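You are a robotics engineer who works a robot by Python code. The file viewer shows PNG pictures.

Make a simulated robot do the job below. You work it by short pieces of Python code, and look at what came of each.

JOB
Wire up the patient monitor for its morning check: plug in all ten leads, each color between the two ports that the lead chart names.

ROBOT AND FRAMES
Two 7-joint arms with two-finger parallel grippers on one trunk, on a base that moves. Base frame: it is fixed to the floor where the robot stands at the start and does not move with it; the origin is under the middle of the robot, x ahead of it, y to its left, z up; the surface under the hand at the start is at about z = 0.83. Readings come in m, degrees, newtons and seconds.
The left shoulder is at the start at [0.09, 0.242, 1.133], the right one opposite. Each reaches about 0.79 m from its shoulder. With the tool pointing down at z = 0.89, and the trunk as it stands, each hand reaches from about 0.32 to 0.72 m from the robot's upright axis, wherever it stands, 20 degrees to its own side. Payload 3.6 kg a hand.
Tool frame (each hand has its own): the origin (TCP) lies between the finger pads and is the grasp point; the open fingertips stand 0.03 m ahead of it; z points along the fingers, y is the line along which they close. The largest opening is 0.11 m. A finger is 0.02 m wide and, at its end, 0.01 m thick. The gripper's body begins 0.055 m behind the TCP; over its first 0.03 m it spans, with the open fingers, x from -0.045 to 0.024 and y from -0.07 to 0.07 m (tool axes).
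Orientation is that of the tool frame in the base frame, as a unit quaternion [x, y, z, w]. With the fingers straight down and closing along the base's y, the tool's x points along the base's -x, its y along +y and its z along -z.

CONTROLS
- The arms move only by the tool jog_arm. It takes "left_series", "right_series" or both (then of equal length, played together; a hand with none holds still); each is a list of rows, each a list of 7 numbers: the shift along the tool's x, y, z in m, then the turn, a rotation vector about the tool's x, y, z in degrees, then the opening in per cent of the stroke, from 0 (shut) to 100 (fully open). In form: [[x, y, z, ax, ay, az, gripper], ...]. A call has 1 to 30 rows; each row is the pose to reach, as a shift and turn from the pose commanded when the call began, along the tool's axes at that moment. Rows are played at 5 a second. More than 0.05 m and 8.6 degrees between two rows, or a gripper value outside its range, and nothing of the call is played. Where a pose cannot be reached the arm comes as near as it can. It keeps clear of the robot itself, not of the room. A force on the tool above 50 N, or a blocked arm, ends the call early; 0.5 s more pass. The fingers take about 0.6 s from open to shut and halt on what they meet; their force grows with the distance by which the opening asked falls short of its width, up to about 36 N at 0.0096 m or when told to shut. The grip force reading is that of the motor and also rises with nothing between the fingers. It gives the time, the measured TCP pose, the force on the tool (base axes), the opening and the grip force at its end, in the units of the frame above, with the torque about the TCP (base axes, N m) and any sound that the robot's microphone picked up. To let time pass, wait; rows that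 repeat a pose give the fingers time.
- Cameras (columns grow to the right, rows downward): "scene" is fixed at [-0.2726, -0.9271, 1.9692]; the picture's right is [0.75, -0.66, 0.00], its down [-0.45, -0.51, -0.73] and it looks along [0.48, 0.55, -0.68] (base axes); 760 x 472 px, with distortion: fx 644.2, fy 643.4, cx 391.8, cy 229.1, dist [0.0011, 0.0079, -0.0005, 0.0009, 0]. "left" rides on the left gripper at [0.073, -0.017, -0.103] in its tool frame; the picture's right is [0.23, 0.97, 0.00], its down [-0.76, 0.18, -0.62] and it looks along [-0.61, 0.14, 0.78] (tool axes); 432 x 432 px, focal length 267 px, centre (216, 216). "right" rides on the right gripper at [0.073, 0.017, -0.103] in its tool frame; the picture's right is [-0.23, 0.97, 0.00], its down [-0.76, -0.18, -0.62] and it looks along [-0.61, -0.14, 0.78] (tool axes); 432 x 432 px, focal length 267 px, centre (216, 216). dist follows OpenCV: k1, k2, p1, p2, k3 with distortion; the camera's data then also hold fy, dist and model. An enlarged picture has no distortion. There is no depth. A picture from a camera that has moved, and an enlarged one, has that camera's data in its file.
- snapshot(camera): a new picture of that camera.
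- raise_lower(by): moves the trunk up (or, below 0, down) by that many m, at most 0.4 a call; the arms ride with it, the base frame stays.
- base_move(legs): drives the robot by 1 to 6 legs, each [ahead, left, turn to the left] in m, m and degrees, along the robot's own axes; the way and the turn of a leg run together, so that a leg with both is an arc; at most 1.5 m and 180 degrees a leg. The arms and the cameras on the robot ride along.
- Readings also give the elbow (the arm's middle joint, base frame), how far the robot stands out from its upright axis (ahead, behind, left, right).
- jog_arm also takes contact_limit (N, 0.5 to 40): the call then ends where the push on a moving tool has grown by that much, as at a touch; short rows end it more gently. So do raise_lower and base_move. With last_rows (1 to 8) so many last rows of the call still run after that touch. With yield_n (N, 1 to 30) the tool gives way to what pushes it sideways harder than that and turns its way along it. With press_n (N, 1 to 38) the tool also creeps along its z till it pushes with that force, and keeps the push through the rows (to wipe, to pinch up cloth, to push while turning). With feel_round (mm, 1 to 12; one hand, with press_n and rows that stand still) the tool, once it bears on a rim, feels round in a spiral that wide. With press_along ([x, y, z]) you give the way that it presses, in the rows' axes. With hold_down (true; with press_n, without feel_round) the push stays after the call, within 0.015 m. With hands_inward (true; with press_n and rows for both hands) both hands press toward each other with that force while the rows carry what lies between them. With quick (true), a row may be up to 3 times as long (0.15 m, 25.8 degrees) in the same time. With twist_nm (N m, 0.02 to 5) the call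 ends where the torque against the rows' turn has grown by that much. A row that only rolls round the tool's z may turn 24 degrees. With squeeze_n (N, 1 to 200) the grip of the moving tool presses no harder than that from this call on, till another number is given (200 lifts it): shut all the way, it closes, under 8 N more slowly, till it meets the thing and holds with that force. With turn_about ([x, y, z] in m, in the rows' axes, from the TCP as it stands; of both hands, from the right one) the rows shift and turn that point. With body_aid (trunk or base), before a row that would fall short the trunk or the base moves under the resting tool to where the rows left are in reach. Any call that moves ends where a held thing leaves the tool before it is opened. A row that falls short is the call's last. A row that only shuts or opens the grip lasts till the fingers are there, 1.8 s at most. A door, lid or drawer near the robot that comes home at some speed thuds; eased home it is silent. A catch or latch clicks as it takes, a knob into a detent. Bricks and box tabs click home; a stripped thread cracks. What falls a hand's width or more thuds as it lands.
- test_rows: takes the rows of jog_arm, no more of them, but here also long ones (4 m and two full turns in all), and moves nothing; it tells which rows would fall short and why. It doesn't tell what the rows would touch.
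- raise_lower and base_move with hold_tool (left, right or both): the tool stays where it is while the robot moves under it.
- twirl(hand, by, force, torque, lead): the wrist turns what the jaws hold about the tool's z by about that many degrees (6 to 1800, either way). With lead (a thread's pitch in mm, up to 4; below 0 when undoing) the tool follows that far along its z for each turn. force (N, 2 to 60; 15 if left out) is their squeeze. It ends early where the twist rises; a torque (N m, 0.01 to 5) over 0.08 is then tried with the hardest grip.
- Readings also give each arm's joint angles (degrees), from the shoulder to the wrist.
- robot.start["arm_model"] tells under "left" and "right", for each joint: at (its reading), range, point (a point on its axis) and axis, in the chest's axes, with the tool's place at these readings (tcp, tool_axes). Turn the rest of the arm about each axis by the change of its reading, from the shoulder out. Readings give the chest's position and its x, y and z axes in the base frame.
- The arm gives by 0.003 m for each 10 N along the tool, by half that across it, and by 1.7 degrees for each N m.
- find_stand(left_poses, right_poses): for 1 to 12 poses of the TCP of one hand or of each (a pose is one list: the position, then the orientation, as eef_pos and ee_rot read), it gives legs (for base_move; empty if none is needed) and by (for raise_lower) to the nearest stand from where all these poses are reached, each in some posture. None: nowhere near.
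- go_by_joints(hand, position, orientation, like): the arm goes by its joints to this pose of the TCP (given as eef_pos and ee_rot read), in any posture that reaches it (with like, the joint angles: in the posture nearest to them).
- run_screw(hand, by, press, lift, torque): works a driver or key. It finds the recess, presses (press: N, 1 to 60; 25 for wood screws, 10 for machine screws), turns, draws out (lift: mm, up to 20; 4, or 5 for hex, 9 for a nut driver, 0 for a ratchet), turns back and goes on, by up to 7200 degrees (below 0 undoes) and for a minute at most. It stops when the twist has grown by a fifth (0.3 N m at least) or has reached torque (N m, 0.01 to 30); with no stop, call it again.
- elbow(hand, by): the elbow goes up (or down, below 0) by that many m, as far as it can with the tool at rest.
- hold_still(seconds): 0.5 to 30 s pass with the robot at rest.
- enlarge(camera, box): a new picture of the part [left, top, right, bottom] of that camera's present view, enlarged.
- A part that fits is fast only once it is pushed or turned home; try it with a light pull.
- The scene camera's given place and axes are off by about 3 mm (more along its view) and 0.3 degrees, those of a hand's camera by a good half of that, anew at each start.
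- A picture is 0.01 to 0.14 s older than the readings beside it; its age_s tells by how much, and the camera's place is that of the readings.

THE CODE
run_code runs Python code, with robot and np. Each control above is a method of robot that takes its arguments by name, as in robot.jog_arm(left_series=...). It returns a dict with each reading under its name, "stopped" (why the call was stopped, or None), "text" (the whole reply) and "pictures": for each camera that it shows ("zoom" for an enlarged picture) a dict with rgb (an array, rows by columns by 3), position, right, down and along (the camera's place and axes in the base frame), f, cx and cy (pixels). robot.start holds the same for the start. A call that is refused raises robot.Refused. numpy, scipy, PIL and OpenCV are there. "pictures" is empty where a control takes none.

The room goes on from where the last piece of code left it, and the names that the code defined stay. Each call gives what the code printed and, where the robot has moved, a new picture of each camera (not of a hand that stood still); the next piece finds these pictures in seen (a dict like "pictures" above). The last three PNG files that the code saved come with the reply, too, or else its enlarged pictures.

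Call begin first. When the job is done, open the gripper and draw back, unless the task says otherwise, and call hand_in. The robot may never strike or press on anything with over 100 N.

Request:
begin()

```text
The code runs in /workdir/runs/start0.
time_s: 0.0
left_eef_pos: [0.307, 0.1682, 1.3063]
left_ee_rot: [-0.001, 1.0, -0.001, -0.001]
left_force: [0.2, -0.2, 0.0]
left_moment: [-0.01, -0.02, 0.01]
left_opening: 0.1101
left_grasp_force: 0.1
left_joint angles: [157.9, 37.7, -86.3, 100.5, -98.5, 152.5, -166.4]
left_elbow: [0.2354, 0.4088, 1.3547]
right_eef_pos: [0.3445, -0.0582, 1.2908]
right_ee_rot: [0.0, 1.0, 0.0, 0.0]
right_force: [-0.1, -0.8, -0.1]
right_moment: [0.0, -0.01, -0.01]
right_opening: 0.1103
right_grasp_force: 0.0
right_joint angles: [152.1, 19.5, -85.8, 89.7, -92.6, 138.1, -152.1]
right_elbow: [0.2819, -0.3176, 1.3711]
trunk travel left (down, up): [-0.25, 0.513]
robot x, y, heading: [-0.0004, 0.0009, 0.2]
stands out: [0.399, 0.27, 0.475, 0.381]
chest position: [0.0721, -0.0004, 1.1366]
chest axes: [[0.9805, 0.0, -0.1964], [0.0, 1.0, -0.0001], [0.1964, 0.0001, 0.9805]]
at 0 s; pictures: scene, right, left
```

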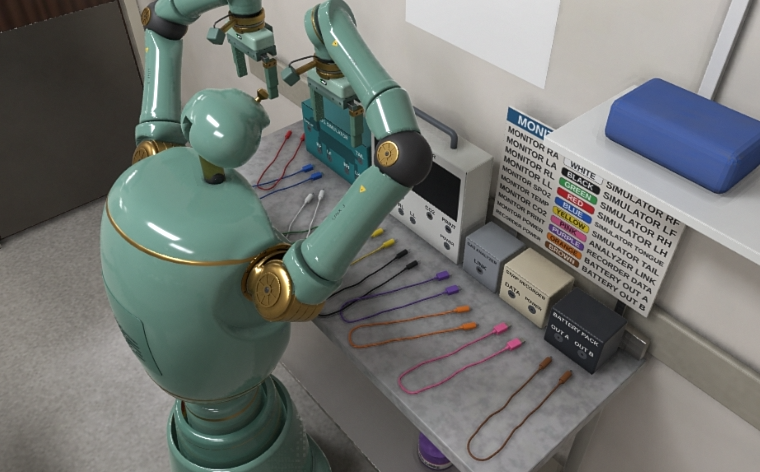

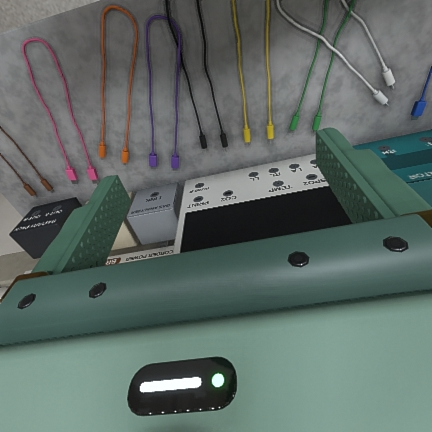

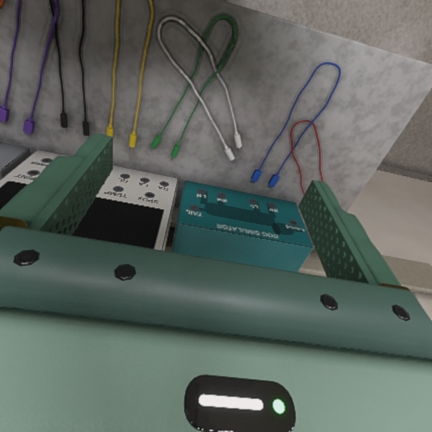

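```python
from PIL import Image
import time
print(robot.start.keys())
print(robot.start['arm_model'])
def save(p,name):
    Image.fromarray(np.asarray(p['rgb']).astype(np.uint8)).save(name)
r=robot.enlarge(camera='scene',box=[485,95,695,320]); save(r['pictures']['zoom'],'a.png'); print(r['text']); print({k:v for k,v in r['pictures']['zoom'].items() if k!='rgb'}, r['pictures']['zoom']['rgb'].shape)
r=robot.enlarge(camera='scene',box=[450,210,650,380]); save(r['pictures']['zoom'],'b.png')
r=robot.enlarge(camera='scene',box=[240,90,500,280]); save(r['pictures']['zoom'],'c.png')
```

```text
dict_keys(['stopped', 'text', 'time_s', 'left_eef_pos', 'left_ee_rot', 'left_force', 'left_moment', 'left_opening', 'left_grasp_force', 'left_joint angles', 'left_elbow', 'right_eef_pos', 'right_ee_rot', 'right_force', 'right_moment', 'right_opening', 'right_grasp_force', 'right_joint angles', 'right_elbow', 'trunk travel left (down, up)', 'robot x, y, heading', 'stands out', 'chest position', 'chest axes', 'pictures', 'arm_model'])
{'left': {'at': [157.89, 37.73, -86.3, 100.47, -98.46, 152.5, -166.37], 'range': [[-66.0, 170.0], [-23.0, 147.0], [-147.0, 147.0], [2.0, 144.0], [-164.0, 164.0], [-164.0, 164.0], [-172.0, 172.0]], 'point': [[0.0194, 0.1736, 0.0002], [0.0194, 0.2416, 0.0002], [0.0472, 0.2989, 0.0688], [0.1171, 0.4095, 0.2461], [0.137, 0.3411, 0.3114], [0.1591, 0.1673, 0.399], [0.1699, 0.1673, 0.345]], 'axis': [[0.0, -1.0, -0.0001], [-0.9266, 0.0, 0.376], [-0.2974, -0.6119, -0.7329], [0.9395, -0.0509, -0.3387], [-0.113, 0.8873, -0.447], [0.1007, 0.8428, 0.5287], [-0.1953, 0.0016, 0.9808]], 'slides': [False, False, False, False, False, False, False], 'tcp': [0.1962, 0.167, 0.2126], 'tool_axes': [[-0.9807, -0.0024, -0.1953], [-0.002, 1.0, -0.002], [0.1953, -0.0016, -0.9808]]}, 'right':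 {'at': [152.07, 19.53, -85.76, 89.73, -92.55, 138.14, -152.07], 'range': [[-66.0, 170.0], [-23.0, 147.0], [-147.0, 147.0], [2.0, 144.0], [-164.0, 164.0], [-164.0, 164.0], [-172.0, 172.0]], 'point': [[0.0194, -0.1737, 0.0002], [0.0194, -0.2418, 0.0002], [0.0607, -0.2731, 0.0781], [0.1596, -0.3187, 0.2696], [0.181, -0.2421, 0.3246], [0.1992, -0.0583, 0.3898], [0.2099, -0.0583, 0.3359]], 'axis': [[0.0, -1.0, -0.0001], [0.8838, 0.0, -0.4679], [0.441, -0.3343, 0.8329], [-0.8929, -0.0698, 0.4448], [0.0927, 0.9383, 0.3332], [-0.3003, 0.765, -0.5697], [0.1957, 0.0004, -0.9807]], 'slides': [False, False, False, False, False, False, False], 'tcp': [0.2364, -0.0582, 0.2035], 'tool_axes': [[-0.9807, -0.0005, -0.1957], [-0.0006, 1.0, 0.0003], [0.1957, 0.0004, -0.9807]]}}
2.10 times; it has an f, cx and cy of its own
{'position': array([-0.2726, -0.9271,  1.9692]), 'right': array([ 0.752 , -0.6591,  0.    ]), 'down': array([-0.4477, -0.5108, -0.7339]), 'along': array([ 0.4837,  0.5519, -0.6793]), 'f': 1351.7, 'cx': -35.3, 'cy': 281.5, 'age_s': 0.125} (473, 760, 3)
at 0 s; pictures: a.png, b.png, c.png
```

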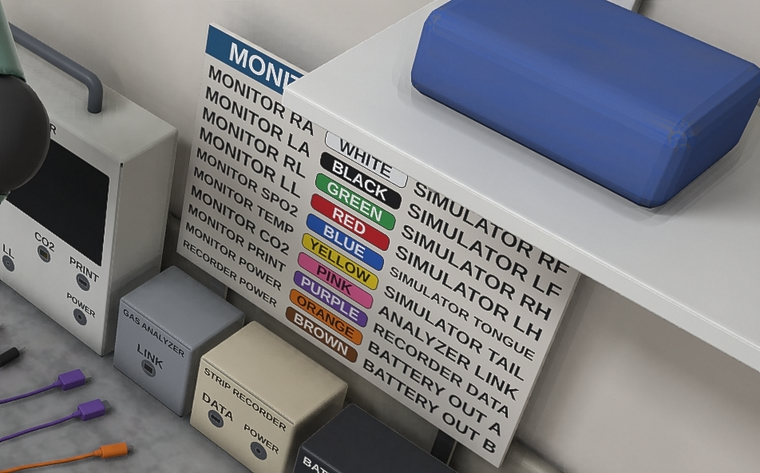

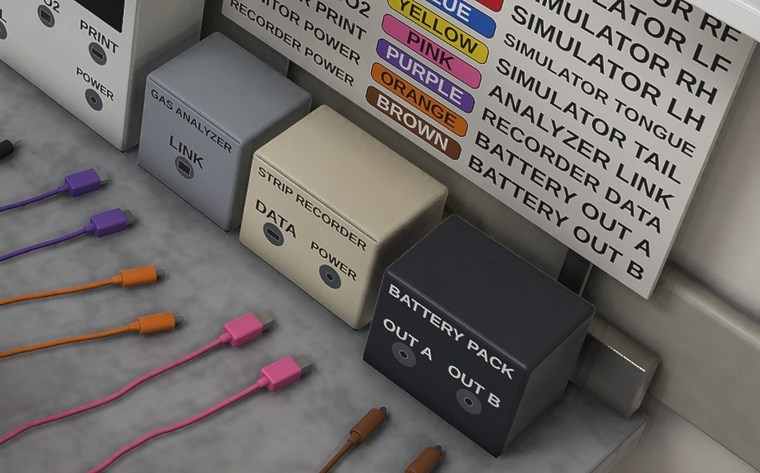

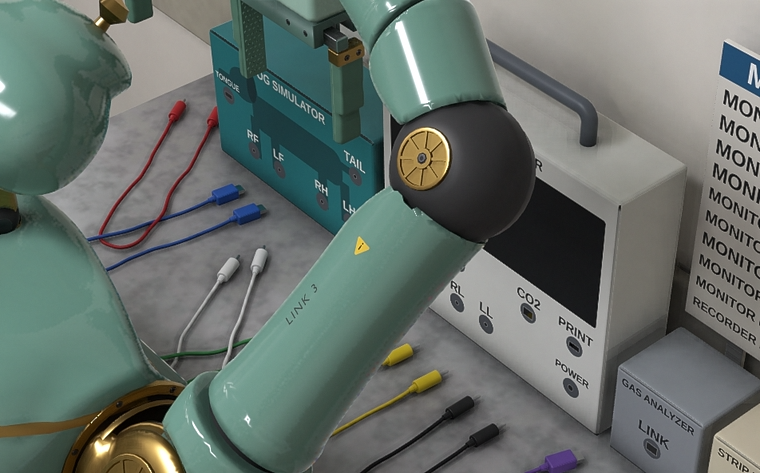

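```python
from scipy.spatial.transform import Rotation as Rot
import cv2
np.set_printoptions(precision=4,suppress=True,linewidth=150)
def cam(p):
    return {k:v for k,v in p.items() if k!='rgb'}
for k,p in robot.start['pictures'].items(): print(k,cam(p))
def ray(p,u,v):
    fx=p['f']; fy=p.get('fy',fx)
    x=(u-p['cx'])/fx; y=(v-p['cy'])/fy
    if 'dist' in p and p['dist'] is not None:
        K=np.array([[fx,0,p['cx']],[0,fy,p['cy']],[0,0,1]])
        x,y=cv2.undistortPoints(np.array([[[u,v]]],float),K,np.array(p['dist'],float)).ravel()
    d=np.array(p['right'])*x+np.array(p['down'])*y+np.array(p['along'])
    return np.array(p['position']),d/np.linalg.norm(d)
def hit(p,u,v,ax=2,val=0.83):
    o,d=ray(p,u,v); return o+d*(val-o[ax])/d[ax]
def proj(p,X):
    d=np.asarray(X)-np.array(p['position']); z=d@np.array(p['along'])
    return np.array([p['cx']+p['f']*(d@np.array(p['right']))/z,p['cy']+p.get('fy',p['f'])*(d@np.array(p['down']))/z])
S=robot.start['pictures']['scene']
for n,(u,v) in dict(batt_r=(591,374),batt_l=(543,339),rec_r=(541,329),rec_l=(499,298),an_r=(494,292),an_l=(462,268),mon_r=(457,265),sim_l=(307,152),tab_corner=(645,358),brown1=(546,362),brown2=(567,377),pink=(502,328),orange=(464,309),purple=(442,275),red=(288,134),red2=(302,137),blue=(308,168),tabfront=(400,413),tabfront2=(330,335)).items():
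    print(n,hit(S,u,v))
r=robot.enlarge(camera='right',box=[0,0,216,216]); save(r['pictures']['zoom'],'a.png')
r=robot.enlarge(camera='right',box=[190,0,432,242]); save(r['pictures']['zoom'],'b.png')
r=robot.enlarge(camera='left',box=[110,0,380,270]); save(r['pictures']['zoom'],'c.png')
```

```text
scene {'position': array([-0.2726, -0.9271,  1.9692]), 'right': array([ 0.752 , -0.6591,  0.    ]), 'down': array([-0.4477, -0.5108, -0.7339]), 'along': array([ 0.4837,  0.5519, -0.6793]), 'f': 644.2, 'cx': 391.8, 'cy': 229.1, 'fy': 643.4, 'dist': array([ 0.0011,  0.0079, -0.0005,  0.0009,  0.    ]), 'model': 'radial', 'age_s': 0.125}
right {'position': array([ 0.2721, -0.0436,  1.3922]), 'right': array([0.2262, 0.9741, 0.0001]), 'down': array([ 0.763 , -0.1773,  0.6216]), 'along': array([ 0.6055, -0.1406, -0.7833]), 'f': 267.2, 'cx': 216.0, 'cy': 216.0, 'age_s': 0.114}
left {'position': array([0.2339, 0.1497, 1.4093]), 'right': array([-0.229 ,  0.9734, -0.0003]), 'down': array([0.7617, 0.1794, 0.6226]), 'along': array([ 0.6062,  0.1424, -0.7825]), 'f': 267.2, 'cx': 216.0, 'cy': 216.0, 'age_s': 0.139}
batt_r [ 0.5572 -0.6124  0.83  ]
batt_l [ 0.5537 -0.4881  0.83  ]
rec_r [ 0.5722 -0.4675  0.83  ]
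rec_l [ 0.5704 -0.3445  0.83  ]
an_r [ 0.5756 -0.3242  0.83  ]
an_l [ 0.5752 -0.2199  0.83  ]
mon_r [ 0.5733 -0.2047  0.83  ]
sim_l [0.5718 0.4212 0.83  ]
tab_corner [ 0.6776 -0.6638  0.83  ]
brown1 [ 0.5104 -0.5312  0.83  ]
brown2 [ 0.5135 -0.5839  0.83  ]
pink [ 0.509  -0.4083  0.83  ]
orange [ 0.485 -0.314  0.83 ]
purple [ 0.522  -0.2045  0.83  ]
red [0.5829 0.537  0.83  ]
red2 [0.6061 0.4951 0.83  ]
blue [0.5279 0.3552 0.83  ]
tabfront [ 0.1953 -0.4178  0.83  ]
tabfront2 [ 0.2083 -0.171   0.83  ]
at 0 s; pictures: a.png, b.png, c.png
```

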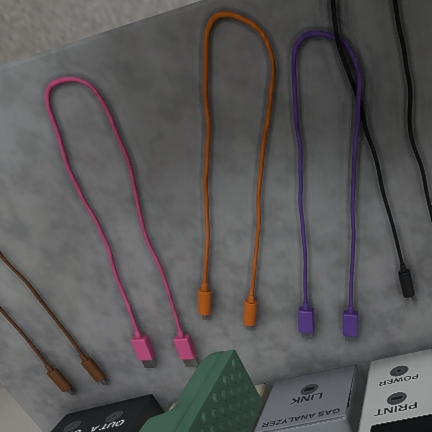

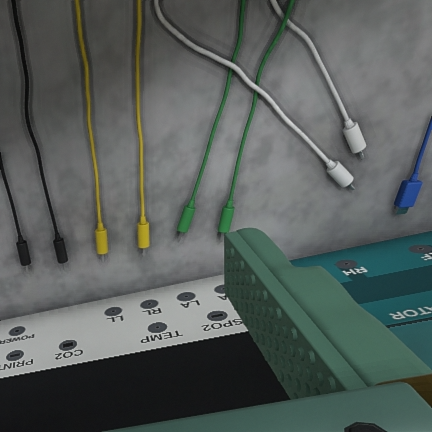

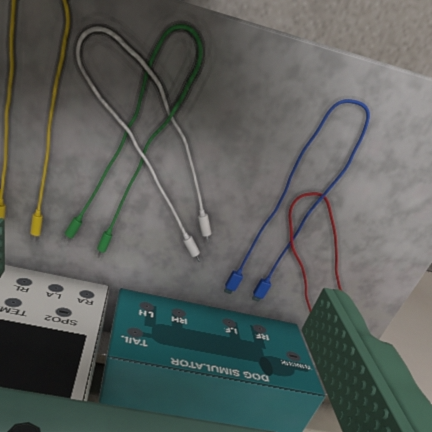

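```python
ST={'last':robot.start}
def upd(r):
    if 'left_eef_pos' in r: ST['last']=r
    return r
def pose(h):
    r=ST['last']; return np.array(r[h+'_eef_pos'],float), Rot.from_quat(r[h+'_ee_rot']).as_matrix()
def opening(h): return ST['last'][h+'_opening']
GR={'left':100.,'right':100.}
R0=np.array([[-1,0,0],[0,1,0],[0,0,-1.]])
def Rt(tilt=0,yaw=0,roll=0):
    # tilt: fingers forward from vertical; yaw about base z; roll about the (yawed) forward axis
    return Rot.from_euler('z',yaw,degrees=True).as_matrix()@Rot.from_euler('x',roll,degrees=True).as_matrix()@Rot.from_euler('y',-tilt,degrees=True).as_matrix()@R0
def rows_to(h,wps,g=None,step=0.03,astep=6.,nmin=1):
    p0,Rr=pose(h); rows=[]; pa,Ra=p0,Rr
    g=GR[h] if g is None else g
    for pb,Rb in wps:
        pb=np.asarray(pb,float); Rb=Ra if Rb is None else Rb
        rv=Rot.from_matrix(Ra.T@Rb).as_rotvec()
        n=max(nmin,int(np.ceil(max(np.linalg.norm(pb-pa)/step,np.degrees(np.linalg.norm(rv))/astep))))
        for i in range(1,n+1):
            t=i/n; p=pa+(pb-pa)*t; R=Ra@Rot.from_rotvec(rv*t).as_matrix()
            rows.append(list(Rr.T@(p-p0))+list(Rot.from_matrix(Rr.T@R).as_rotvec(degrees=True))+[g])
        pa,Ra=pb,Rb
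    return [[float(x) for x in r] for r in rows]
def brief(h,r=None):
    r=r or ST['last']; p,R=pose(h)
    z=R[:,2]; y=R[:,1]
    yaw=np.degrees(np.arctan2(-y[0],y[1])); roll=np.degrees(np.arcsin(y[2]))
    fw=np.array([np.cos(np.radians(yaw)),np.sin(np.radians(yaw)),0]); tilt=np.degrees(np.arctan2(z@fw,-z[2]))
    print(f"{h[0].upper()} t={r['time_s']:.1f} p={p} tilt={tilt:.1f} yaw={yaw:.1f} roll={roll:.1f} F={np.array(r[h+'_force'])} open={r[h+'_opening']:.4f} gf={r[h+'_grasp_force']} stop={r['stopped']}")
def jog(h,rows,**kw):
    r=upd(robot.jog_arm(**{h+'_series':rows},**kw)); GR[h]=rows[-1][6]; return r
def move(h,p,R=None,g=None,step=0.03,astep=6.,quiet=False,**kw):
    for it in range(6):
        rows=rows_to(h,[(p,R)],g,step,astep)
        if R is None: R=pose(h)[1]
        r=jog(h,rows[:30],**kw)
        if r['stopped'] or len(rows)<=30: break
    if not quiet or r['stopped']: brief(h)
    return r
def test(h,wps):
    rows=rows_to(h,wps,step=0.05,astep=12)
    r=robot.test_rows(**{h+'_series':rows[:30]}); return r['text']
print(robot.start['left_eef_pos'],robot.start['left_ee_rot'],type(robot.start['left_ee_rot']))
print(test('right',[((0.42,-0.08,1.0),Rt(30))]))
print(test('left',[((0.42,0.28,1.0),Rt(30))]))
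```

```text
[0.307, 0.1682, 1.3063] [-0.001, 1.0, -0.001, -0.001] <class 'list'>
every row is in reach
left hand would fall short: row 7 (row 7: joint 4 at its end (1 is at the shoulder); short by 0.024 m and 2.0 degrees; the last pose is in reach with the trunk moved by 0.05 m; with body_aid the robot looks for a place from which the rows are in reach)
at 0 s; pictures: scene
```

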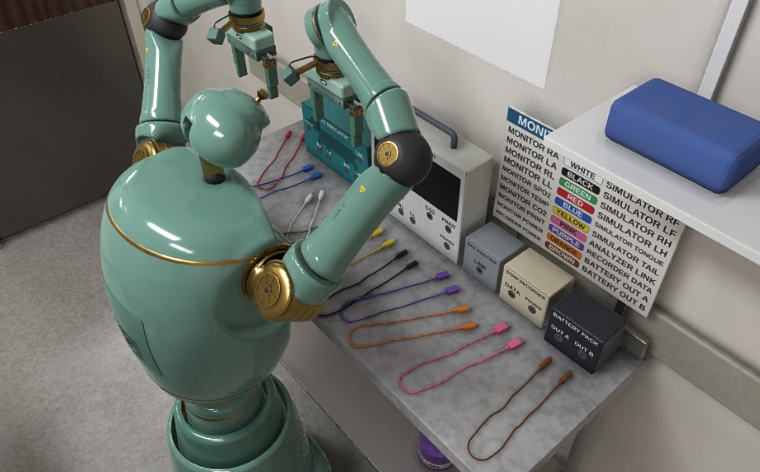

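```python
from scipy.optimize import least_squares
AM=robot.start['arm_model']
def fk_chest(h,q):
    m=AM[h]; R=np.eye(3); t=np.zeros(3); pts=[]
    for i in range(7):
        a=np.array(m['axis'][i]); a/=np.linalg.norm(a); c=np.array(m['point'][i])
        pts.append(R@c+t)
        Ri=Rot.from_rotvec(a*np.radians(q[i]-m['at'][i])).as_matrix()
        t=R@(c-Ri@c)+t; R=R@Ri
    return R@np.array(m['tcp'])+t, R@np.array(m['tool_axes']).T, np.array(pts)
def chest(r=None):
    r=r or ST['last']; return np.array(r['chest position']),np.array(r['chest axes']).T
def fk(h,q,ch=None):
    c,C=ch or chest(); p,R,pts=fk_chest(h,q); return c+C@p,C@R,pts@C.T+c
for h in ('left','right'):
    p,R,pts=fk(h,robot.start[h+'_joint angles']); print(p,'\n',pts)
def ik(h,p,R,q0,ch=None,w=0.0005):
    lo,hi=np.array(AM[h]['range']).T
    def f(q):
        a,B,_=fk(h,q,ch); return np.r_[(a-p)*100,Rot.from_matrix(B@R.T).as_rotvec()*20,w*(q-q0)]
    s=least_squares(f,np.clip(q0,lo+1,hi-1),bounds=(lo,hi)); return s.x,np.linalg.norm(s.fun[:6])
for h,y in (('right',-0.05),('right',-0.3),('right',-0.55),('right',0.1),('left',0.0),('left',0.25),('left',0.42)):
    for x,z in ((0.48,0.86),(0.55,0.88)):
        q,e=ik(h,np.array([x,y,z]),Rt(30),np.array(robot.start[h+'_joint angles']))
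        print(h,x,y,z,q.round(0),round(e,3),fk(h,q)[2][3])
```

```text
[0.3062 0.1665 1.3064] 
 [[0.0912 0.1732 1.133 ]
 [0.0912 0.2412 1.133 ]
 [0.1319 0.2985 1.1948]
 [0.2353 0.409  1.355 ]
 [0.2675 0.3405 1.415 ]
 [0.3063 0.1666 1.4965]
 [0.3063 0.1667 1.4414]]
[ 0.3442 -0.0585  1.2897] 
 [[ 0.0912 -0.1741  1.133 ]
 [ 0.0912 -0.2422  1.133 ]
 [ 0.1469 -0.2734  1.2013]
 [ 0.2815 -0.3189  1.3697]
 [ 0.3133 -0.2423  1.4194]
 [ 0.344  -0.0585  1.4797]
 [ 0.344  -0.0585  1.4248]]
right 0.48 -0.05 0.86 [  97.   21. -107.  116. -161.   97. -106.] 0.0 [ 0.3908 -0.3285  1.1033]
right 0.55 -0.05 0.88 [  99.   20. -104.  103. -152.   89. -115.] 0.0 [ 0.3931 -0.3238  1.1155]
right 0.48 -0.3 0.86 [ 100.   69. -112.  127. -155.   71. -126.] 0.0 [ 0.2279 -0.5237  1.1199]
right 0.55 -0.3 0.88 [ 101.   61. -107.  113. -144.   69. -135.] 0.0 [ 0.2645 -0.503   1.1243]
right 0.48 -0.55 0.86 [ -15.  109.  -12.   98.  -90.   23. -172.] 0.249 [ 0.1593 -0.5391  1.206 ]
right 0.55 -0.55 0.88 [ 132.   75. -147.   88. -103.   39. -172.] 1.41 [ 0.188  -0.5387  1.1629]
right 0.48 0.1 0.86 [  99.   -7. -107.   91. -152.   95. -103.] 0.0 [ 0.3966 -0.1763  1.11  ]
right 0.55 0.1 0.88 [ 100.   -8. -106.   77. -144.   88. -113.] 0.0 [ 0.3965 -0.1733  1.1202]
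left 0.48 0.0 0.86 [  93.   13. -102.  109. -164.  103. -110.] 0.0 [0.3977 0.2832 1.0833]
left 0.55 0.0 0.88 [  95.   12.  -98.   96. -157.   95. -119.] 0.0 [0.3996 0.28   1.0932]
left 0.48 0.25 0.86 [  94.   61. -105.  129. -160.   80. -123.] 0.0 [0.264  0.5009 1.1035]
left 0.55 0.25 0.88 [  95.   55. -100.  114. -150.   77. -132.] 0.0 [0.2917 0.4807 1.1075]
left 0.48 0.42 0.86 [ 111.   85. -121.  118. -137.   55. -148.] 0.0 [0.1471 0.5495 1.1269]
left 0.55 0.42 0.88 [ 104.   74. -110.  104. -128.   57. -155.] 0.0 [0.2025 0.5341 1.1286]
at 0 s; pictures: none, as the robot has not moved
```

```python
r=move('right',(0.42,-0.08,1.02),Rt(30)); print(r['text'])
r=move('left',(0.45,0.25,1.04),Rt(28)); print(r['text'])
```

```text
R t=2.6 p=[ 0.4162 -0.079   1.0188] tilt=29.9 yaw=-0.1 roll=-0.1 F=[ 1.2 -0.5  0.5] open=0.1103 gf=0.1 stop=None
time_s: 2.6
left_eef_pos: [0.3066, 0.1684, 1.3064]
left_ee_rot: [-0.001, 1.0, -0.001, -0.001]
left_force: [-0.2, -0.6, 0.1]
left_moment: [-0.01, 0.0, 0.01]
left_opening: 0.1101
left_grasp_force: 0.1
left_joint angles: [158.0, 37.7, -86.4, 100.4, -98.5, 152.6, -166.5]
left_elbow: [0.2354, 0.4088, 1.3547]
right_eef_pos: [0.4162, -0.079, 1.0188]
right_ee_rot: [0.001, 0.966, -0.001, 0.258]
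right_force: [1.2, -0.5, 0.5]
right_moment: [-0.01, -0.01, -0.02]
right_opening: 0.1103
right_grasp_force: 0.1
right_joint angles: [124.3, 27.5, -100.0, 134.0, -135.6, 102.7, -104.3]
right_elbow: [0.3589, -0.359, 1.2409]
right joints allow a turn about the tool's z of: [300.0, -90.0]
trunk travel left (down, up): [-0.25, 0.513]
robot x, y, heading: [-0.0004, 0.0009, 0.2]
stands out: [0.442, 0.27, 0.475, 0.424]
chest position: [0.072, -0.0005, 1.1362]
chest axes: [[0.9805, 0.0, -0.1966], [0.0, 1.0, 0.0], [0.1966, 0.0, 0.9805]]
L t=6.0 p=[0.4498 0.2489 1.0404] tilt=28.0 yaw=-0.1 roll=-0.1 F=[ 0.1 -0.1  0.3] open=0.1101 gf=0.1 stop=None
time_s: 6.0
left_eef_pos: [0.4498, 0.2489, 1.0404]
left_ee_rot: [0.001, 0.97, -0.001, 0.242]
left_force: [0.1, -0.1, 0.3]
left_moment: [0.0, 0.05, 0.03]
left_opening: 0.1101
left_grasp_force: 0.1
left_joint angles: [119.6, 65.0, -92.9, 135.9, -133.2, 102.2, -140.3]
left_elbow: [0.24, 0.5115, 1.1793]
right_eef_pos: [0.4167, -0.0785, 1.0185]
right_ee_rot: [0.001, 0.966, -0.001, 0.258]
right_force: [0.4, 0.2, -0.2]
right_moment: [0.02, 0.03, -0.02]
right_opening: 0.1103
right_grasp_force: 0.2
right_joint angles: [124.3, 27.4, -100.0, 133.9, -135.5, 102.7, -104.3]
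right_elbow: [0.3589, -0.359, 1.2409]
left joints allow a turn about the tool's z of: [40.0, -340.0]
trunk travel left (down, up): [-0.25, 0.513]
robot x, y, heading: [-0.0004, 0.0009, 0.2]
stands out: [0.473, 0.27, 0.574, 0.423]
chest position: [0.0723, -0.0004, 1.1361]
chest axes: [[0.9804, 0.0, -0.1969], [0.0, 1.0, -0.0001], [0.1969, 0.0001, 0.9804]]
at 6 s; pictures: scene, right, left
```

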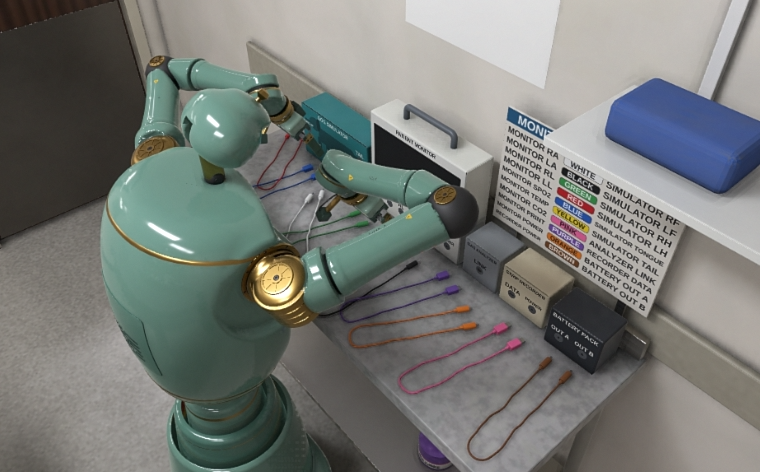

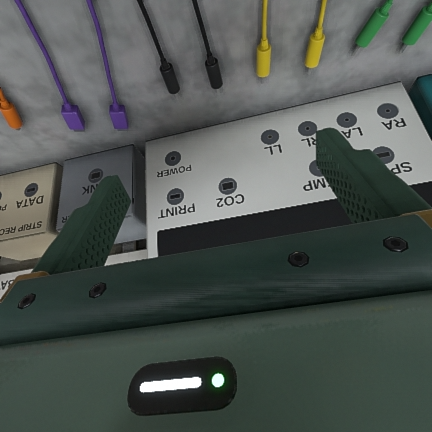

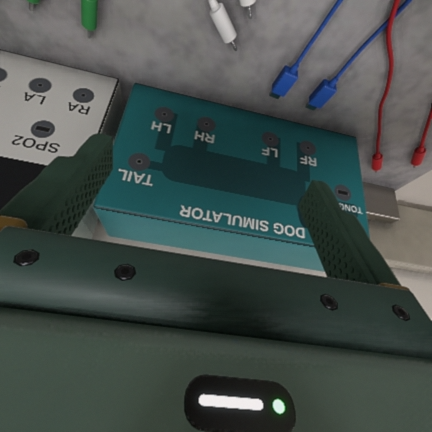

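```python
from PIL import ImageDraw
def zoom(camn,box):
    r=robot.enlarge(camera=camn,box=[float(b) for b in box]); p=r['pictures']['zoom']; ST['ztext']=r['text']; return p
def zc(camn,u,v,half=36):
    u=min(max(u,half),432-half); v=min(max(v,half),432-half)
    return zoom(camn,[int(round(u-half)),int(round(v-half)),int(round(u+half)),int(round(v+half))])
def montage(ims,name,cols=3,rot=False):
    ims=[np.asarray(i['rgb'] if isinstance(i,dict) else i).astype(np.uint8) for i in ims]
    if rot: ims=[i[::-1,::-1] for i in ims]
    h=max(i.shape[0] for i in ims); w=max(i.shape[1] for i in ims); rws=(len(ims)+cols-1)//cols
    M=np.zeros((h*rws,w*min(cols,len(ims)),3),np.uint8)
    for k,i in enumerate(ims): M[(k//cols)*h:(k//cols)*h+i.shape[0],(k%cols)*w:(k%cols)*w+i.shape[1]]=i
    Image.fromarray(M).save(name)
zs=[zc('right',u,v) for u,v in ((174,178),(228,186),(270,137),(96,176),(31,190),(380,135))]
print(cam(zs[0]),ST['ztext'])
montage(zs,'a.png',rot=True)
zs2=[zc('right',u,v) for u,v in ((73,118),(120,118),(170,80),(264,62),(12,110),(372,30))]
montage(zs2,'b.png',rot=True)
zs3=[zc('left',u,v) for u,v in ((343,193),(44,128),(150,140),(285,84),(226,30),(378,160))]
montage(zs3,'c.png',rot=True)
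```

```text
{'position': array([ 0.3042, -0.0616,  1.0708]), 'right': array([0.1997, 0.9736, 0.1108]), 'down': array([ 0.3487, -0.1764,  0.9205]), 'along': array([ 0.9156, -0.1451, -0.3748]), 'f': 1603.4, 'cx': 468.0, 'cy': 444.0, 'age_s': 0.12} 6.00 times; it has an f, cx and cy of its own
at 6 s; pictures: a.png, b.png, c.png
```

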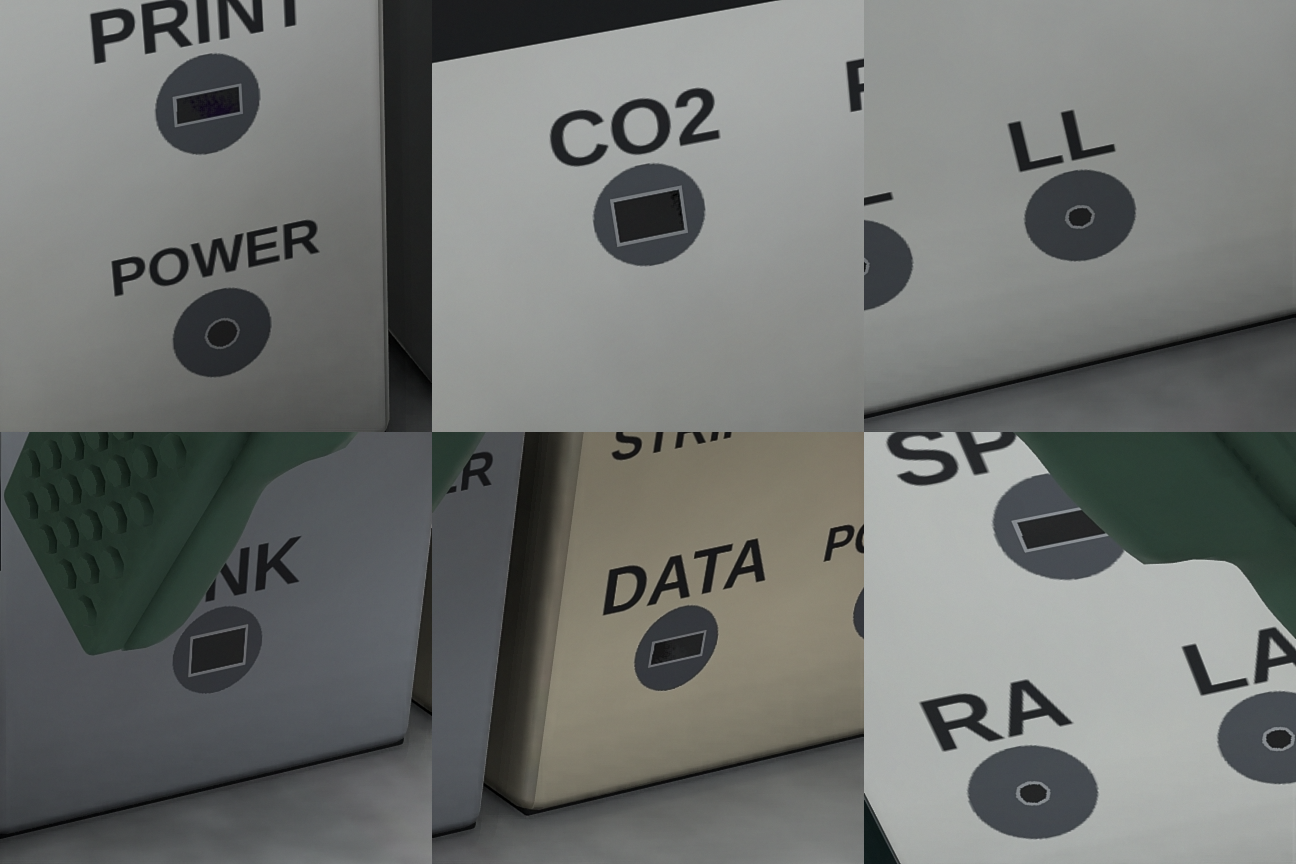

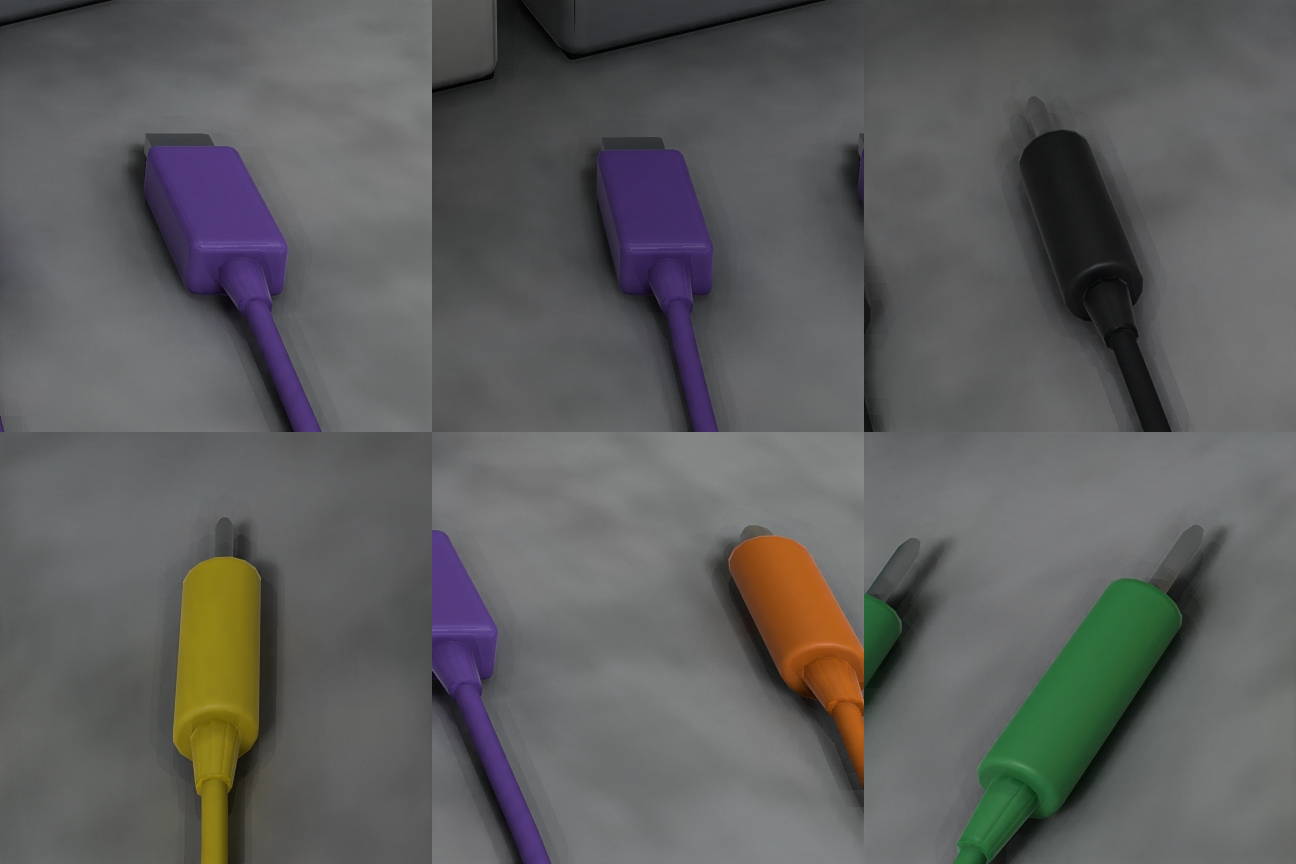

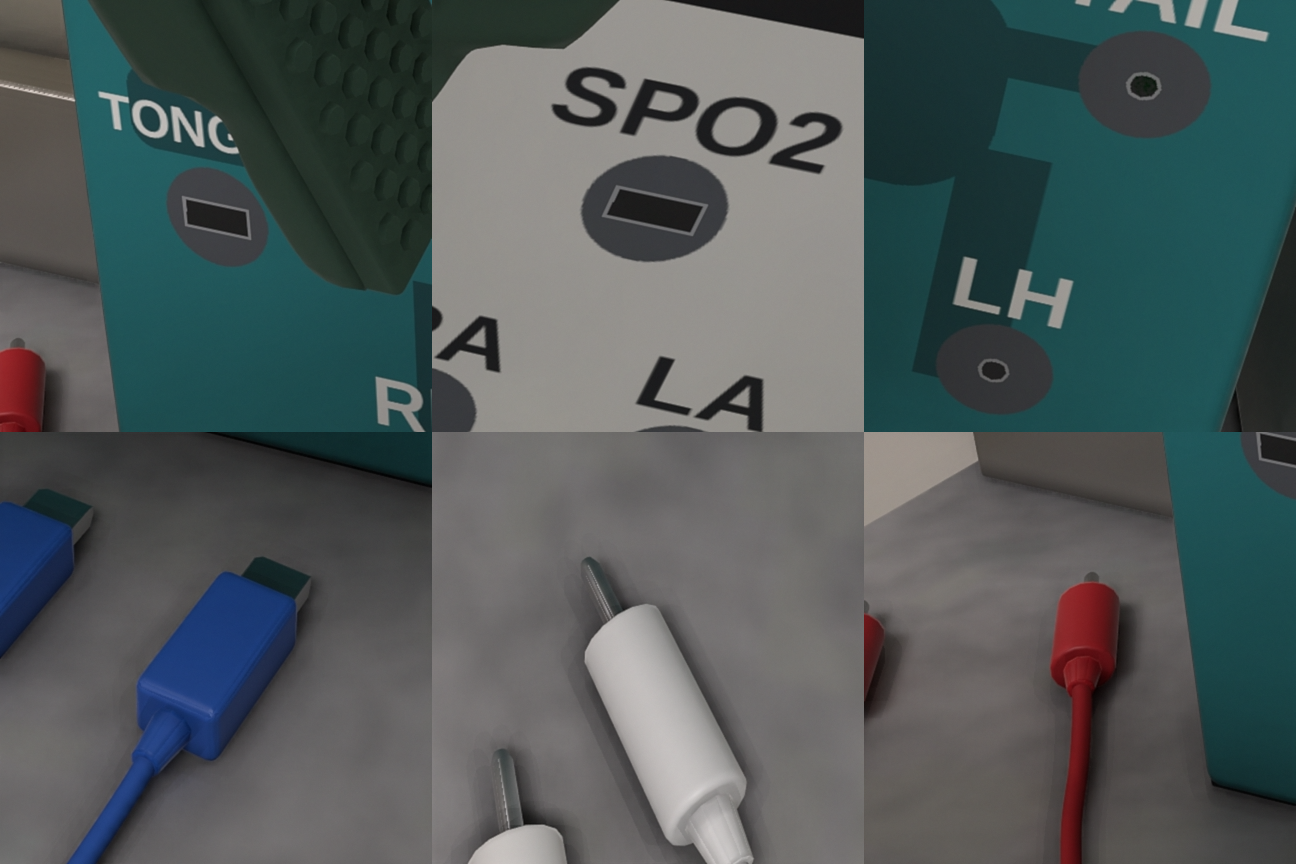

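```python
def projN(p,X):
    d=X-np.array(p['position']); z=d@np.array(p['along'])
    z=np.where(z>1e-3,z,np.nan)
    return p['cx']+p['f']*(d@np.array(p['right']))/z,p['cy']+p.get('fy',p['f'])*(d@np.array(p['down']))/z
def warp(p,O,U,V,w,h,res):
    # pixel (i,j): O+U*(i-w/2)*res+V*(j-h/2)*res
    i,j=np.meshgrid(np.arange(w)-w/2,np.arange(h)-h/2)
    X=np.asarray(O)+i[...,None]*res*np.asarray(U)+j[...,None]*res*np.asarray(V)
    u,v=projN(p,X)
    u=np.nan_to_num(u,nan=-99); v=np.nan_to_num(v,nan=-99)
    return cv2.remap(np.asarray(p['rgb']).astype(np.uint8),(u-0.5).astype(np.float32),(v-0.5).astype(np.float32),cv2.INTER_LINEAR)
def front(p,x,yc,zc_,w=1000,h=400,res=0.0005,grid=0.05):
    im=warp(p,(x,yc,zc_),(0,-1,0),(0,0,-1),w,h,res).copy()
    for y in np.arange(np.ceil((yc-w/2*res)/grid)*grid,yc+w/2*res,grid):
        i=int(round(w/2-(y-yc)/res)); cv2.line(im,(i,0),(i,12),(255,255,0),1); cv2.putText(im,f'{y:.3f}',(i+2,22),0,0.4,(255,255,0),1)
    for z in np.arange(np.ceil((zc_-h/2*res)/grid)*grid,zc_+h/2*res,grid):
        j=int(round(h/2-(z-zc_)/res)); cv2.line(im,(0,j),(12,j),(255,255,0),1); cv2.putText(im,f'{z:.3f}',(14,j+4),0,0.4,(255,255,0),1)
    return im
pr=robot.snapshot(camera='right')['pictures']['right']; pl=robot.snapshot(camera='left')['pictures']['left']
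ps=robot.snapshot(camera='scene')['pictures']['scene']
montage([front(pr,0.573,-0.12,0.9),front(pl,0.573,0.24,0.9)],'a.png',cols=1)
def tri(obs):
    A=np.zeros((3,3)); b=np.zeros(3)
    for o,d in obs:
        M=np.eye(3)-np.outer(d,d); A+=M; b+=M@o
    X=np.linalg.solve(A,b)
    return X,[float(np.linalg.norm(np.cross(X-o,d))) for o,d in obs]
print('RA',tri([ray(pr,388,110),ray(pl,83,96)]))
print('LA',tri([ray(pr,347,120),ray(pl,40,85)]))
print('LINK',tri([ray(pr,96,176),ray(ps,480,269)]))
print('DATA',tri([ray(pr,31,190),ray(ps,512,294)]))
```

```text
RA (array([0.5842, 0.1075, 0.8675]), [0.002771459946764443, 0.002771459946764441])
LA (array([0.5841, 0.0624, 0.8677]), [0.0016992378532854173, 0.0016992378532854956])
LINK (array([ 0.5863, -0.2672,  0.8612]), [0.0038330245169065145, 0.003833024516906372])
DATA (array([ 0.5848, -0.3691,  0.8609]), [0.0047992890584411885, 0.004799289058441067])
at 6 s; pictures: a.png
```

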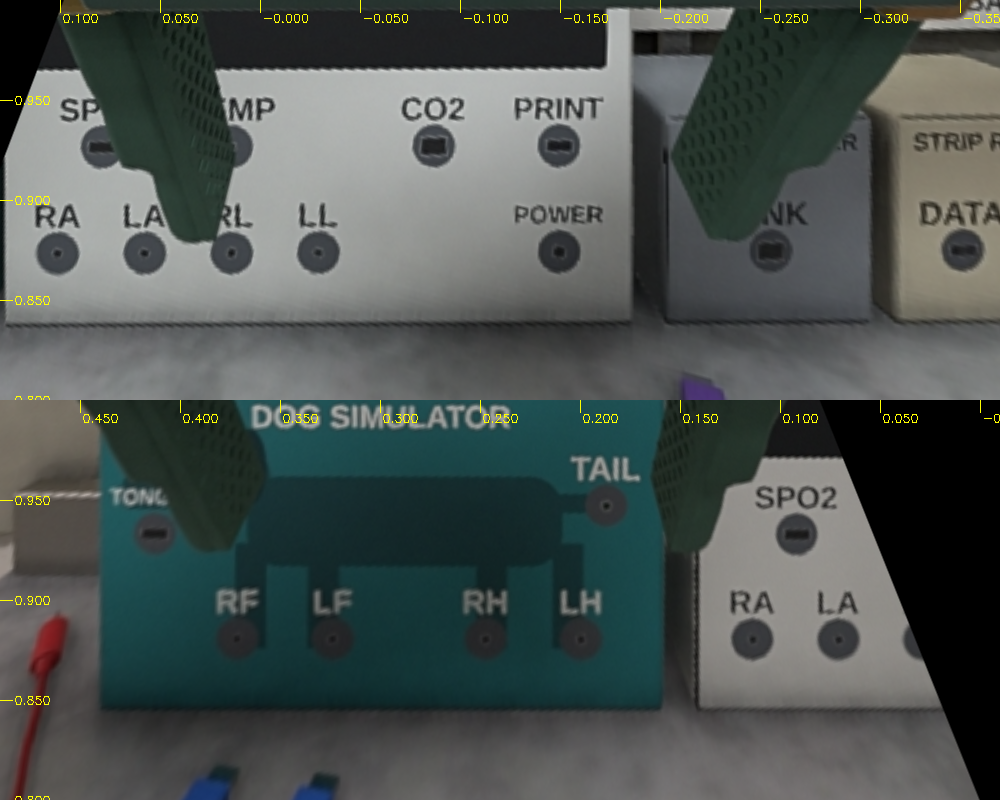

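```python
XF=0.585
def port_guess():
    G={}
    for n,(u,v) in dict(POWER=(173,158),PRINT=(176,196),CO2=(228,186),LL=(270,137),RL=(307,129),LA=(347,120),RA=(388,110),LINK=(96,176),DATA=(31,190),TEMP=(317,167),SPO2=(383,155)).items(): G[n]=hit(pr,u,v,0,XF)
    for n,(u,v) in dict(LH=(164,115),RH=(205,124),LF=(271,140),RF=(307,148),TAIL=(139,161),TONGUE=(343,193)).items(): G[n]=hit(pl,u,v,0,XF)
    dz=G['DATA']-hit(ps,512,294,0,XF)
    for n,(u,v) in dict(RPOWER=(532,309),OUTA=(558,338),OUTB=(582,355)).items(): G[n]=hit(ps,u,v,0,XF)+dz
    return G
PORT=port_guess()
for n,p in PORT.items(): print(n,p)
def circfit(P):
    A=np.c_[2*P,np.ones(len(P))]; s=np.linalg.lstsq(A,(P**2).sum(1),rcond=None)[0]
    return s[:2],np.sqrt(s[2]+s[:2]@s[:2])
def find_disc(p,X,r0=0.011,res=0.0001,search=0.012):
    W=int(2*(r0+search+0.003)/res)//2*2
    im=warp(p,X,(0,-1,0),(0,0,-1),W,W,res).astype(np.float32)
    valid=cv2.erode((im.sum(2)>0).astype(np.uint8),np.ones((9,9)))>0
    g=cv2.GaussianBlur(np.sqrt(im+4),(0,0),1.5)
    gx=cv2.Sobel(g,cv2.CV_32F,1,0); gy=cv2.Sobel(g,cv2.CV_32F,0,1)
    mag=np.sqrt((gx**2+gy**2).sum(2))*valid
    k=np.argmax(gx**2+gy**2,2)[...,None]; ux=np.take_along_axis(gx,k,2)[...,0]; uy=np.take_along_axis(gy,k,2)[...,0]
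    nn=np.hypot(ux,uy)+1e-6; ux/=nn; uy/=nn
    thr=max(0.6,np.percentile(mag[valid],60)*2) if valid.any() else 1
    jj,ii=np.nonzero(mag>thr); best=(0,None,None)
    for rr in np.arange(r0*0.9,r0*1.1,0.0002)/res:
        acc=np.zeros((W,W),np.float32)
        for s in (1,-1):
            a=np.round(ii+s*rr*ux[jj,ii]).astype(int); b=np.round(jj+s*rr*uy[jj,ii]).astype(int)
            ok=(a>=0)&(a<W)&(b>=0)&(b<W); np.add.at(acc,(b[ok],a[ok]),1)
        acc=cv2.GaussianBlur(acc,(0,0),5); m=acc.max()
        if m>best[0]: best=(m,np.array(np.unravel_index(acc.argmax(),acc.shape))[::-1].astype(float),rr)
    if best[1] is None: return None
    c,rr=best[1],best[2]
    th=np.linspace(0,2*np.pi,120,endpoint=False); D=np.c_[np.cos(th),np.sin(th)]
    for win,tol in ((12,4),(6,2.),(4,1.5)):
        rs=rr+np.arange(-win,win+0.01,0.25)
        mx=(c[0]+D[:,:1]*rs).astype(np.float32); my=(c[1]+D[:,1:]*rs).astype(np.float32)
        a=cv2.remap(gx,mx,my,cv2.INTER_LINEAR)*D[:,0,None,None]+cv2.remap(gy,mx,my,cv2.INTER_LINEAR)*D[:,1,None,None]
        a=np.sqrt((a**2).sum(2))*cv2.remap(valid.astype(np.float32),mx,my,cv2.INTER_NEAREST)
        kk=a.argmax(1); P=c+D*rs[kk][:,None]; ok0=(a.max(1)>0.5)&(kk>0)&(kk<len(rs)-1); ok=ok0.copy()
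        for it in range(6):
            if ok.sum()<20: return None
            c,rr=circfit(P[ok]); e=np.linalg.norm(P-c,axis=1)-rr; ok=ok0&(abs(e)<tol*(2 if it<2 else 1))
    Xc=np.asarray(X)+np.array([0,-(c[0]-W/2)*res,-(c[1]-W/2)*res])
    dbg=np.clip(im,0,255).astype(np.uint8).copy()
    for q,o in zip(P,ok): cv2.circle(dbg,(int(q[0]),int(q[1])),1,(0,255,0) if o else (255,0,0),-1)
    cv2.drawMarker(dbg,(int(round(c[0])),int(round(c[1]))),(255,255,0),0,14)
    return dict(X=Xc,r=rr*res,frac=ok.mean(),rms=float(np.sqrt((e[ok]**2).mean())*res),dbg=dbg)
t=time.time(); D=[]
for n in ('POWER','CO2','LL','RL','RA','LINK','DATA','SPO2'):
    u,v=proj(pr,PORT[n]); z=zc('right',u,v); d=find_disc(z,PORT[n])
    if d: print(n,d['X'],round(d['r'],5),d['frac'],d['rms']); D.append(cv2.resize(d['dbg'],(330,330)))
print(time.time()-t)
montage(D,'a.png',cols=4)
```

```text
POWER [ 0.585  -0.1532  0.8649]
PRINT [ 0.585  -0.1523  0.9204]
CO2 [ 0.585  -0.0875  0.9207]
LL [ 0.585  -0.0274  0.8652]
RL [0.585  0.0171 0.8653]
LA [0.585  0.0635 0.8649]
RA [0.585  0.1094 0.8635]
LINK [ 0.585  -0.2634  0.8667]
DATA [ 0.585  -0.3645  0.8664]
TEMP [0.585  0.0157 0.9188]
SPO2 [0.585  0.0856 0.9201]
LH [0.585  0.1978 0.8708]
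RH [0.585  0.2463 0.87  ]
LF [0.585  0.3294 0.871 ]
RF [0.585  0.3773 0.8704]
TAIL [0.585  0.1842 0.939 ]
TONGUE [0.585  0.4221 0.9255]
RPOWER [ 0.585  -0.4236  0.8659]
OUTA [ 0.585  -0.5027  0.8376]
OUTB [ 0.585  -0.5664  0.8406]
POWER [ 0.585  -0.1533  0.8657] 0.01111 1.0 3.5421199030676446e-05
CO2 [ 0.585  -0.0878  0.9209] 0.01117 0.9833333333333333 5.089973200584752e-05
LL [ 0.585  -0.0276  0.8652] 0.01112 1.0 3.2658513543293066e-05
RL [0.585  0.0177 0.8651] 0.01113 0.9416666666666667 3.4166084146044886e-05
RA [0.585  0.1087 0.8647] 0.01114 1.0 3.776319122042318e-05
LINK [ 0.585  -0.2638  0.8661] 0.01111 1.0 3.585068699454789e-05
DATA [ 0.585  -0.364   0.8664] 0.01108 1.0 4.107767852730478e-05
SPO2 [0.585  0.0854 0.9203] 0.0112 0.6583333333333333 5.9966602565002914e-05
8.989050149917603
at 6 s; pictures: a.png
```

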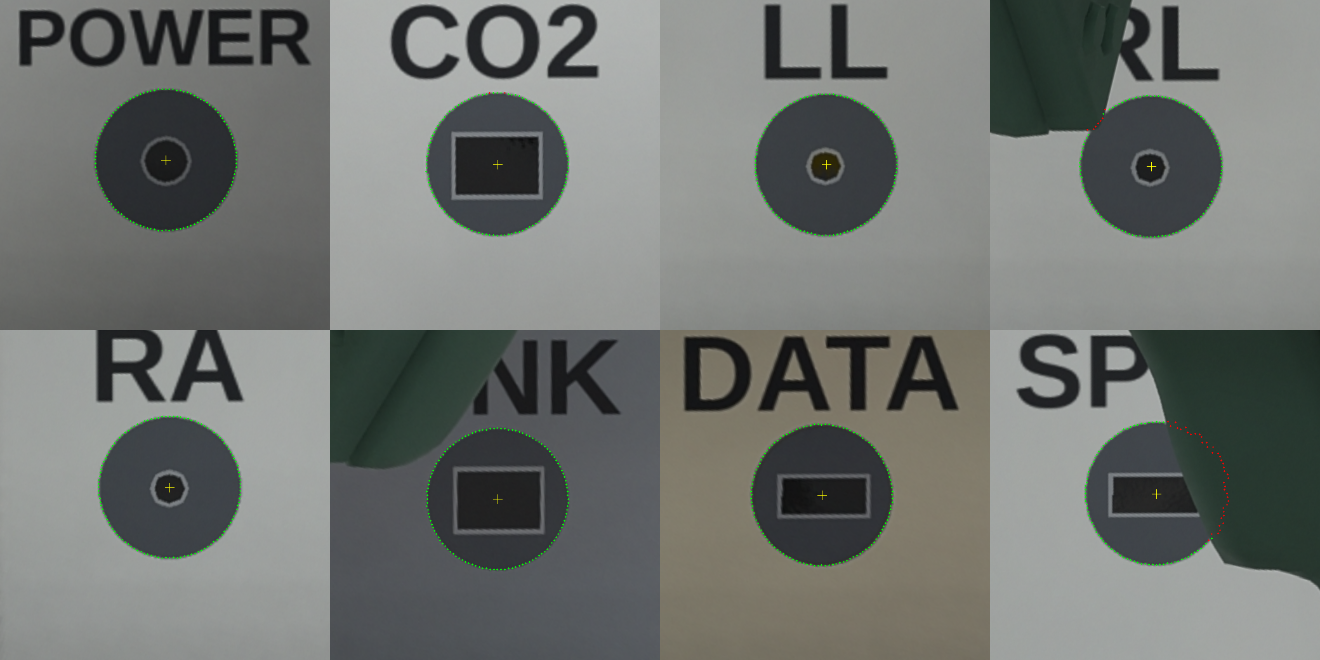

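```python
OBS=[]; VIEWS=[]
def mask_ok(h,u,v):
    if not(14<u<418 and 14<v<418): return False
    uu=u if h=='right' else 432-u
    if v>262-(uu/432)*62-22: return False
    return True
def survey(h,names=None,show=False,store=True):
    r=upd(robot.snapshot(camera=h)); p=r['pictures'][h]
    vid=len(VIEWS); VIEWS.append(dict(h=h,cam=cam(p),rgb=p['rgb'],pos=np.array(ST['last'][h+'_eef_pos']),quat=np.array(ST['last'][h+'_ee_rot']),q=ST['last'][h+'_joint angles'],base=ST['last']['robot x, y, heading']))
    got=[]; D=[]; out={}
    for n in (names or PORT):
        X=PORT[n]; dd=X-np.array(p['position'])
        if dd@np.array(p['along'])<0.05 or np.linalg.norm(dd)>0.48: continue
        u,v=proj(p,X)
        if not mask_ok(h,u,v): continue
        half=int(max(36,267*0.024/(dd@np.array(p['along']))))
        z=zc(h,u,v,half); d=find_disc(z,X)
        if d and d['frac']>0.8:
            Rc=np.array([z['right'],z['down'],z['along']]).T; c=Rc.T@(d['X']-np.array(z['position']))
            o=dict(v=vid,h=h,n=n,xy=c[:2]/c[2],r=d['r']/c[2],X=d['X'],rad=d['r'])
            if store: OBS.append(o)
            out[n]=o; got.append(n); D.append(cv2.resize(d['dbg'],(260,260)))
    print(vid,h,got)
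    if show and D: montage(D,'s.png',cols=5)
    return out
r=upd(robot.base_move(legs=[[-0.10,0,0]])); print(r['text'])
r=robot.snapshot(camera='right'); print(r.keys())
survey('right',show=True)
survey('left');
```

```text
time_s: 7.5
left_eef_pos: [0.3479, 0.2495, 1.041]
left_ee_rot: [0.0, 0.97, -0.001, 0.242]
left_force: [-0.6, -1.5, -0.2]
left_moment: [-0.02, 0.01, -0.03]
left_opening: 0.1101
left_grasp_force: 0.0
left_joint angles: [119.6, 65.0, -92.9, 135.9, -133.1, 102.3, -140.3]
left_elbow: [0.1416, 0.5119, 1.1827]
right_eef_pos: [0.3188, -0.0777, 1.0186]
right_ee_rot: [0.002, 0.966, -0.002, 0.259]
right_force: [-0.4, 0.0, -0.7]
right_moment: [0.0, -0.01, 0.0]
right_opening: 0.1103
right_grasp_force: 0.0
right_joint angles: [124.3, 27.4, -100.0, 133.9, -135.5, 102.7, -104.3]
right_elbow: [0.2601, -0.3623, 1.239]
trunk travel left (down, up): [-0.25, 0.513]
robot x, y, heading: [-0.1006, 0.0003, 0.0]
stands out: [0.472, 0.292, 0.574, 0.423]
chest position: [-0.0306, 0.0008, 1.1376]
chest axes: [[0.9807, 0.0001, -0.1957], [-0.0001, 1.0, -0.0001], [0.1957, 0.0001, 0.9807]]
dict_keys(['stopped', 'text', 'taken', 'pictures'])
0 right ['POWER', 'LL', 'RL']
1 left ['RL', 'LA', 'TEMP', 'LH', 'RH', 'LF', 'RF']
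at 7 s; pictures: scene, right, left, s.png
```

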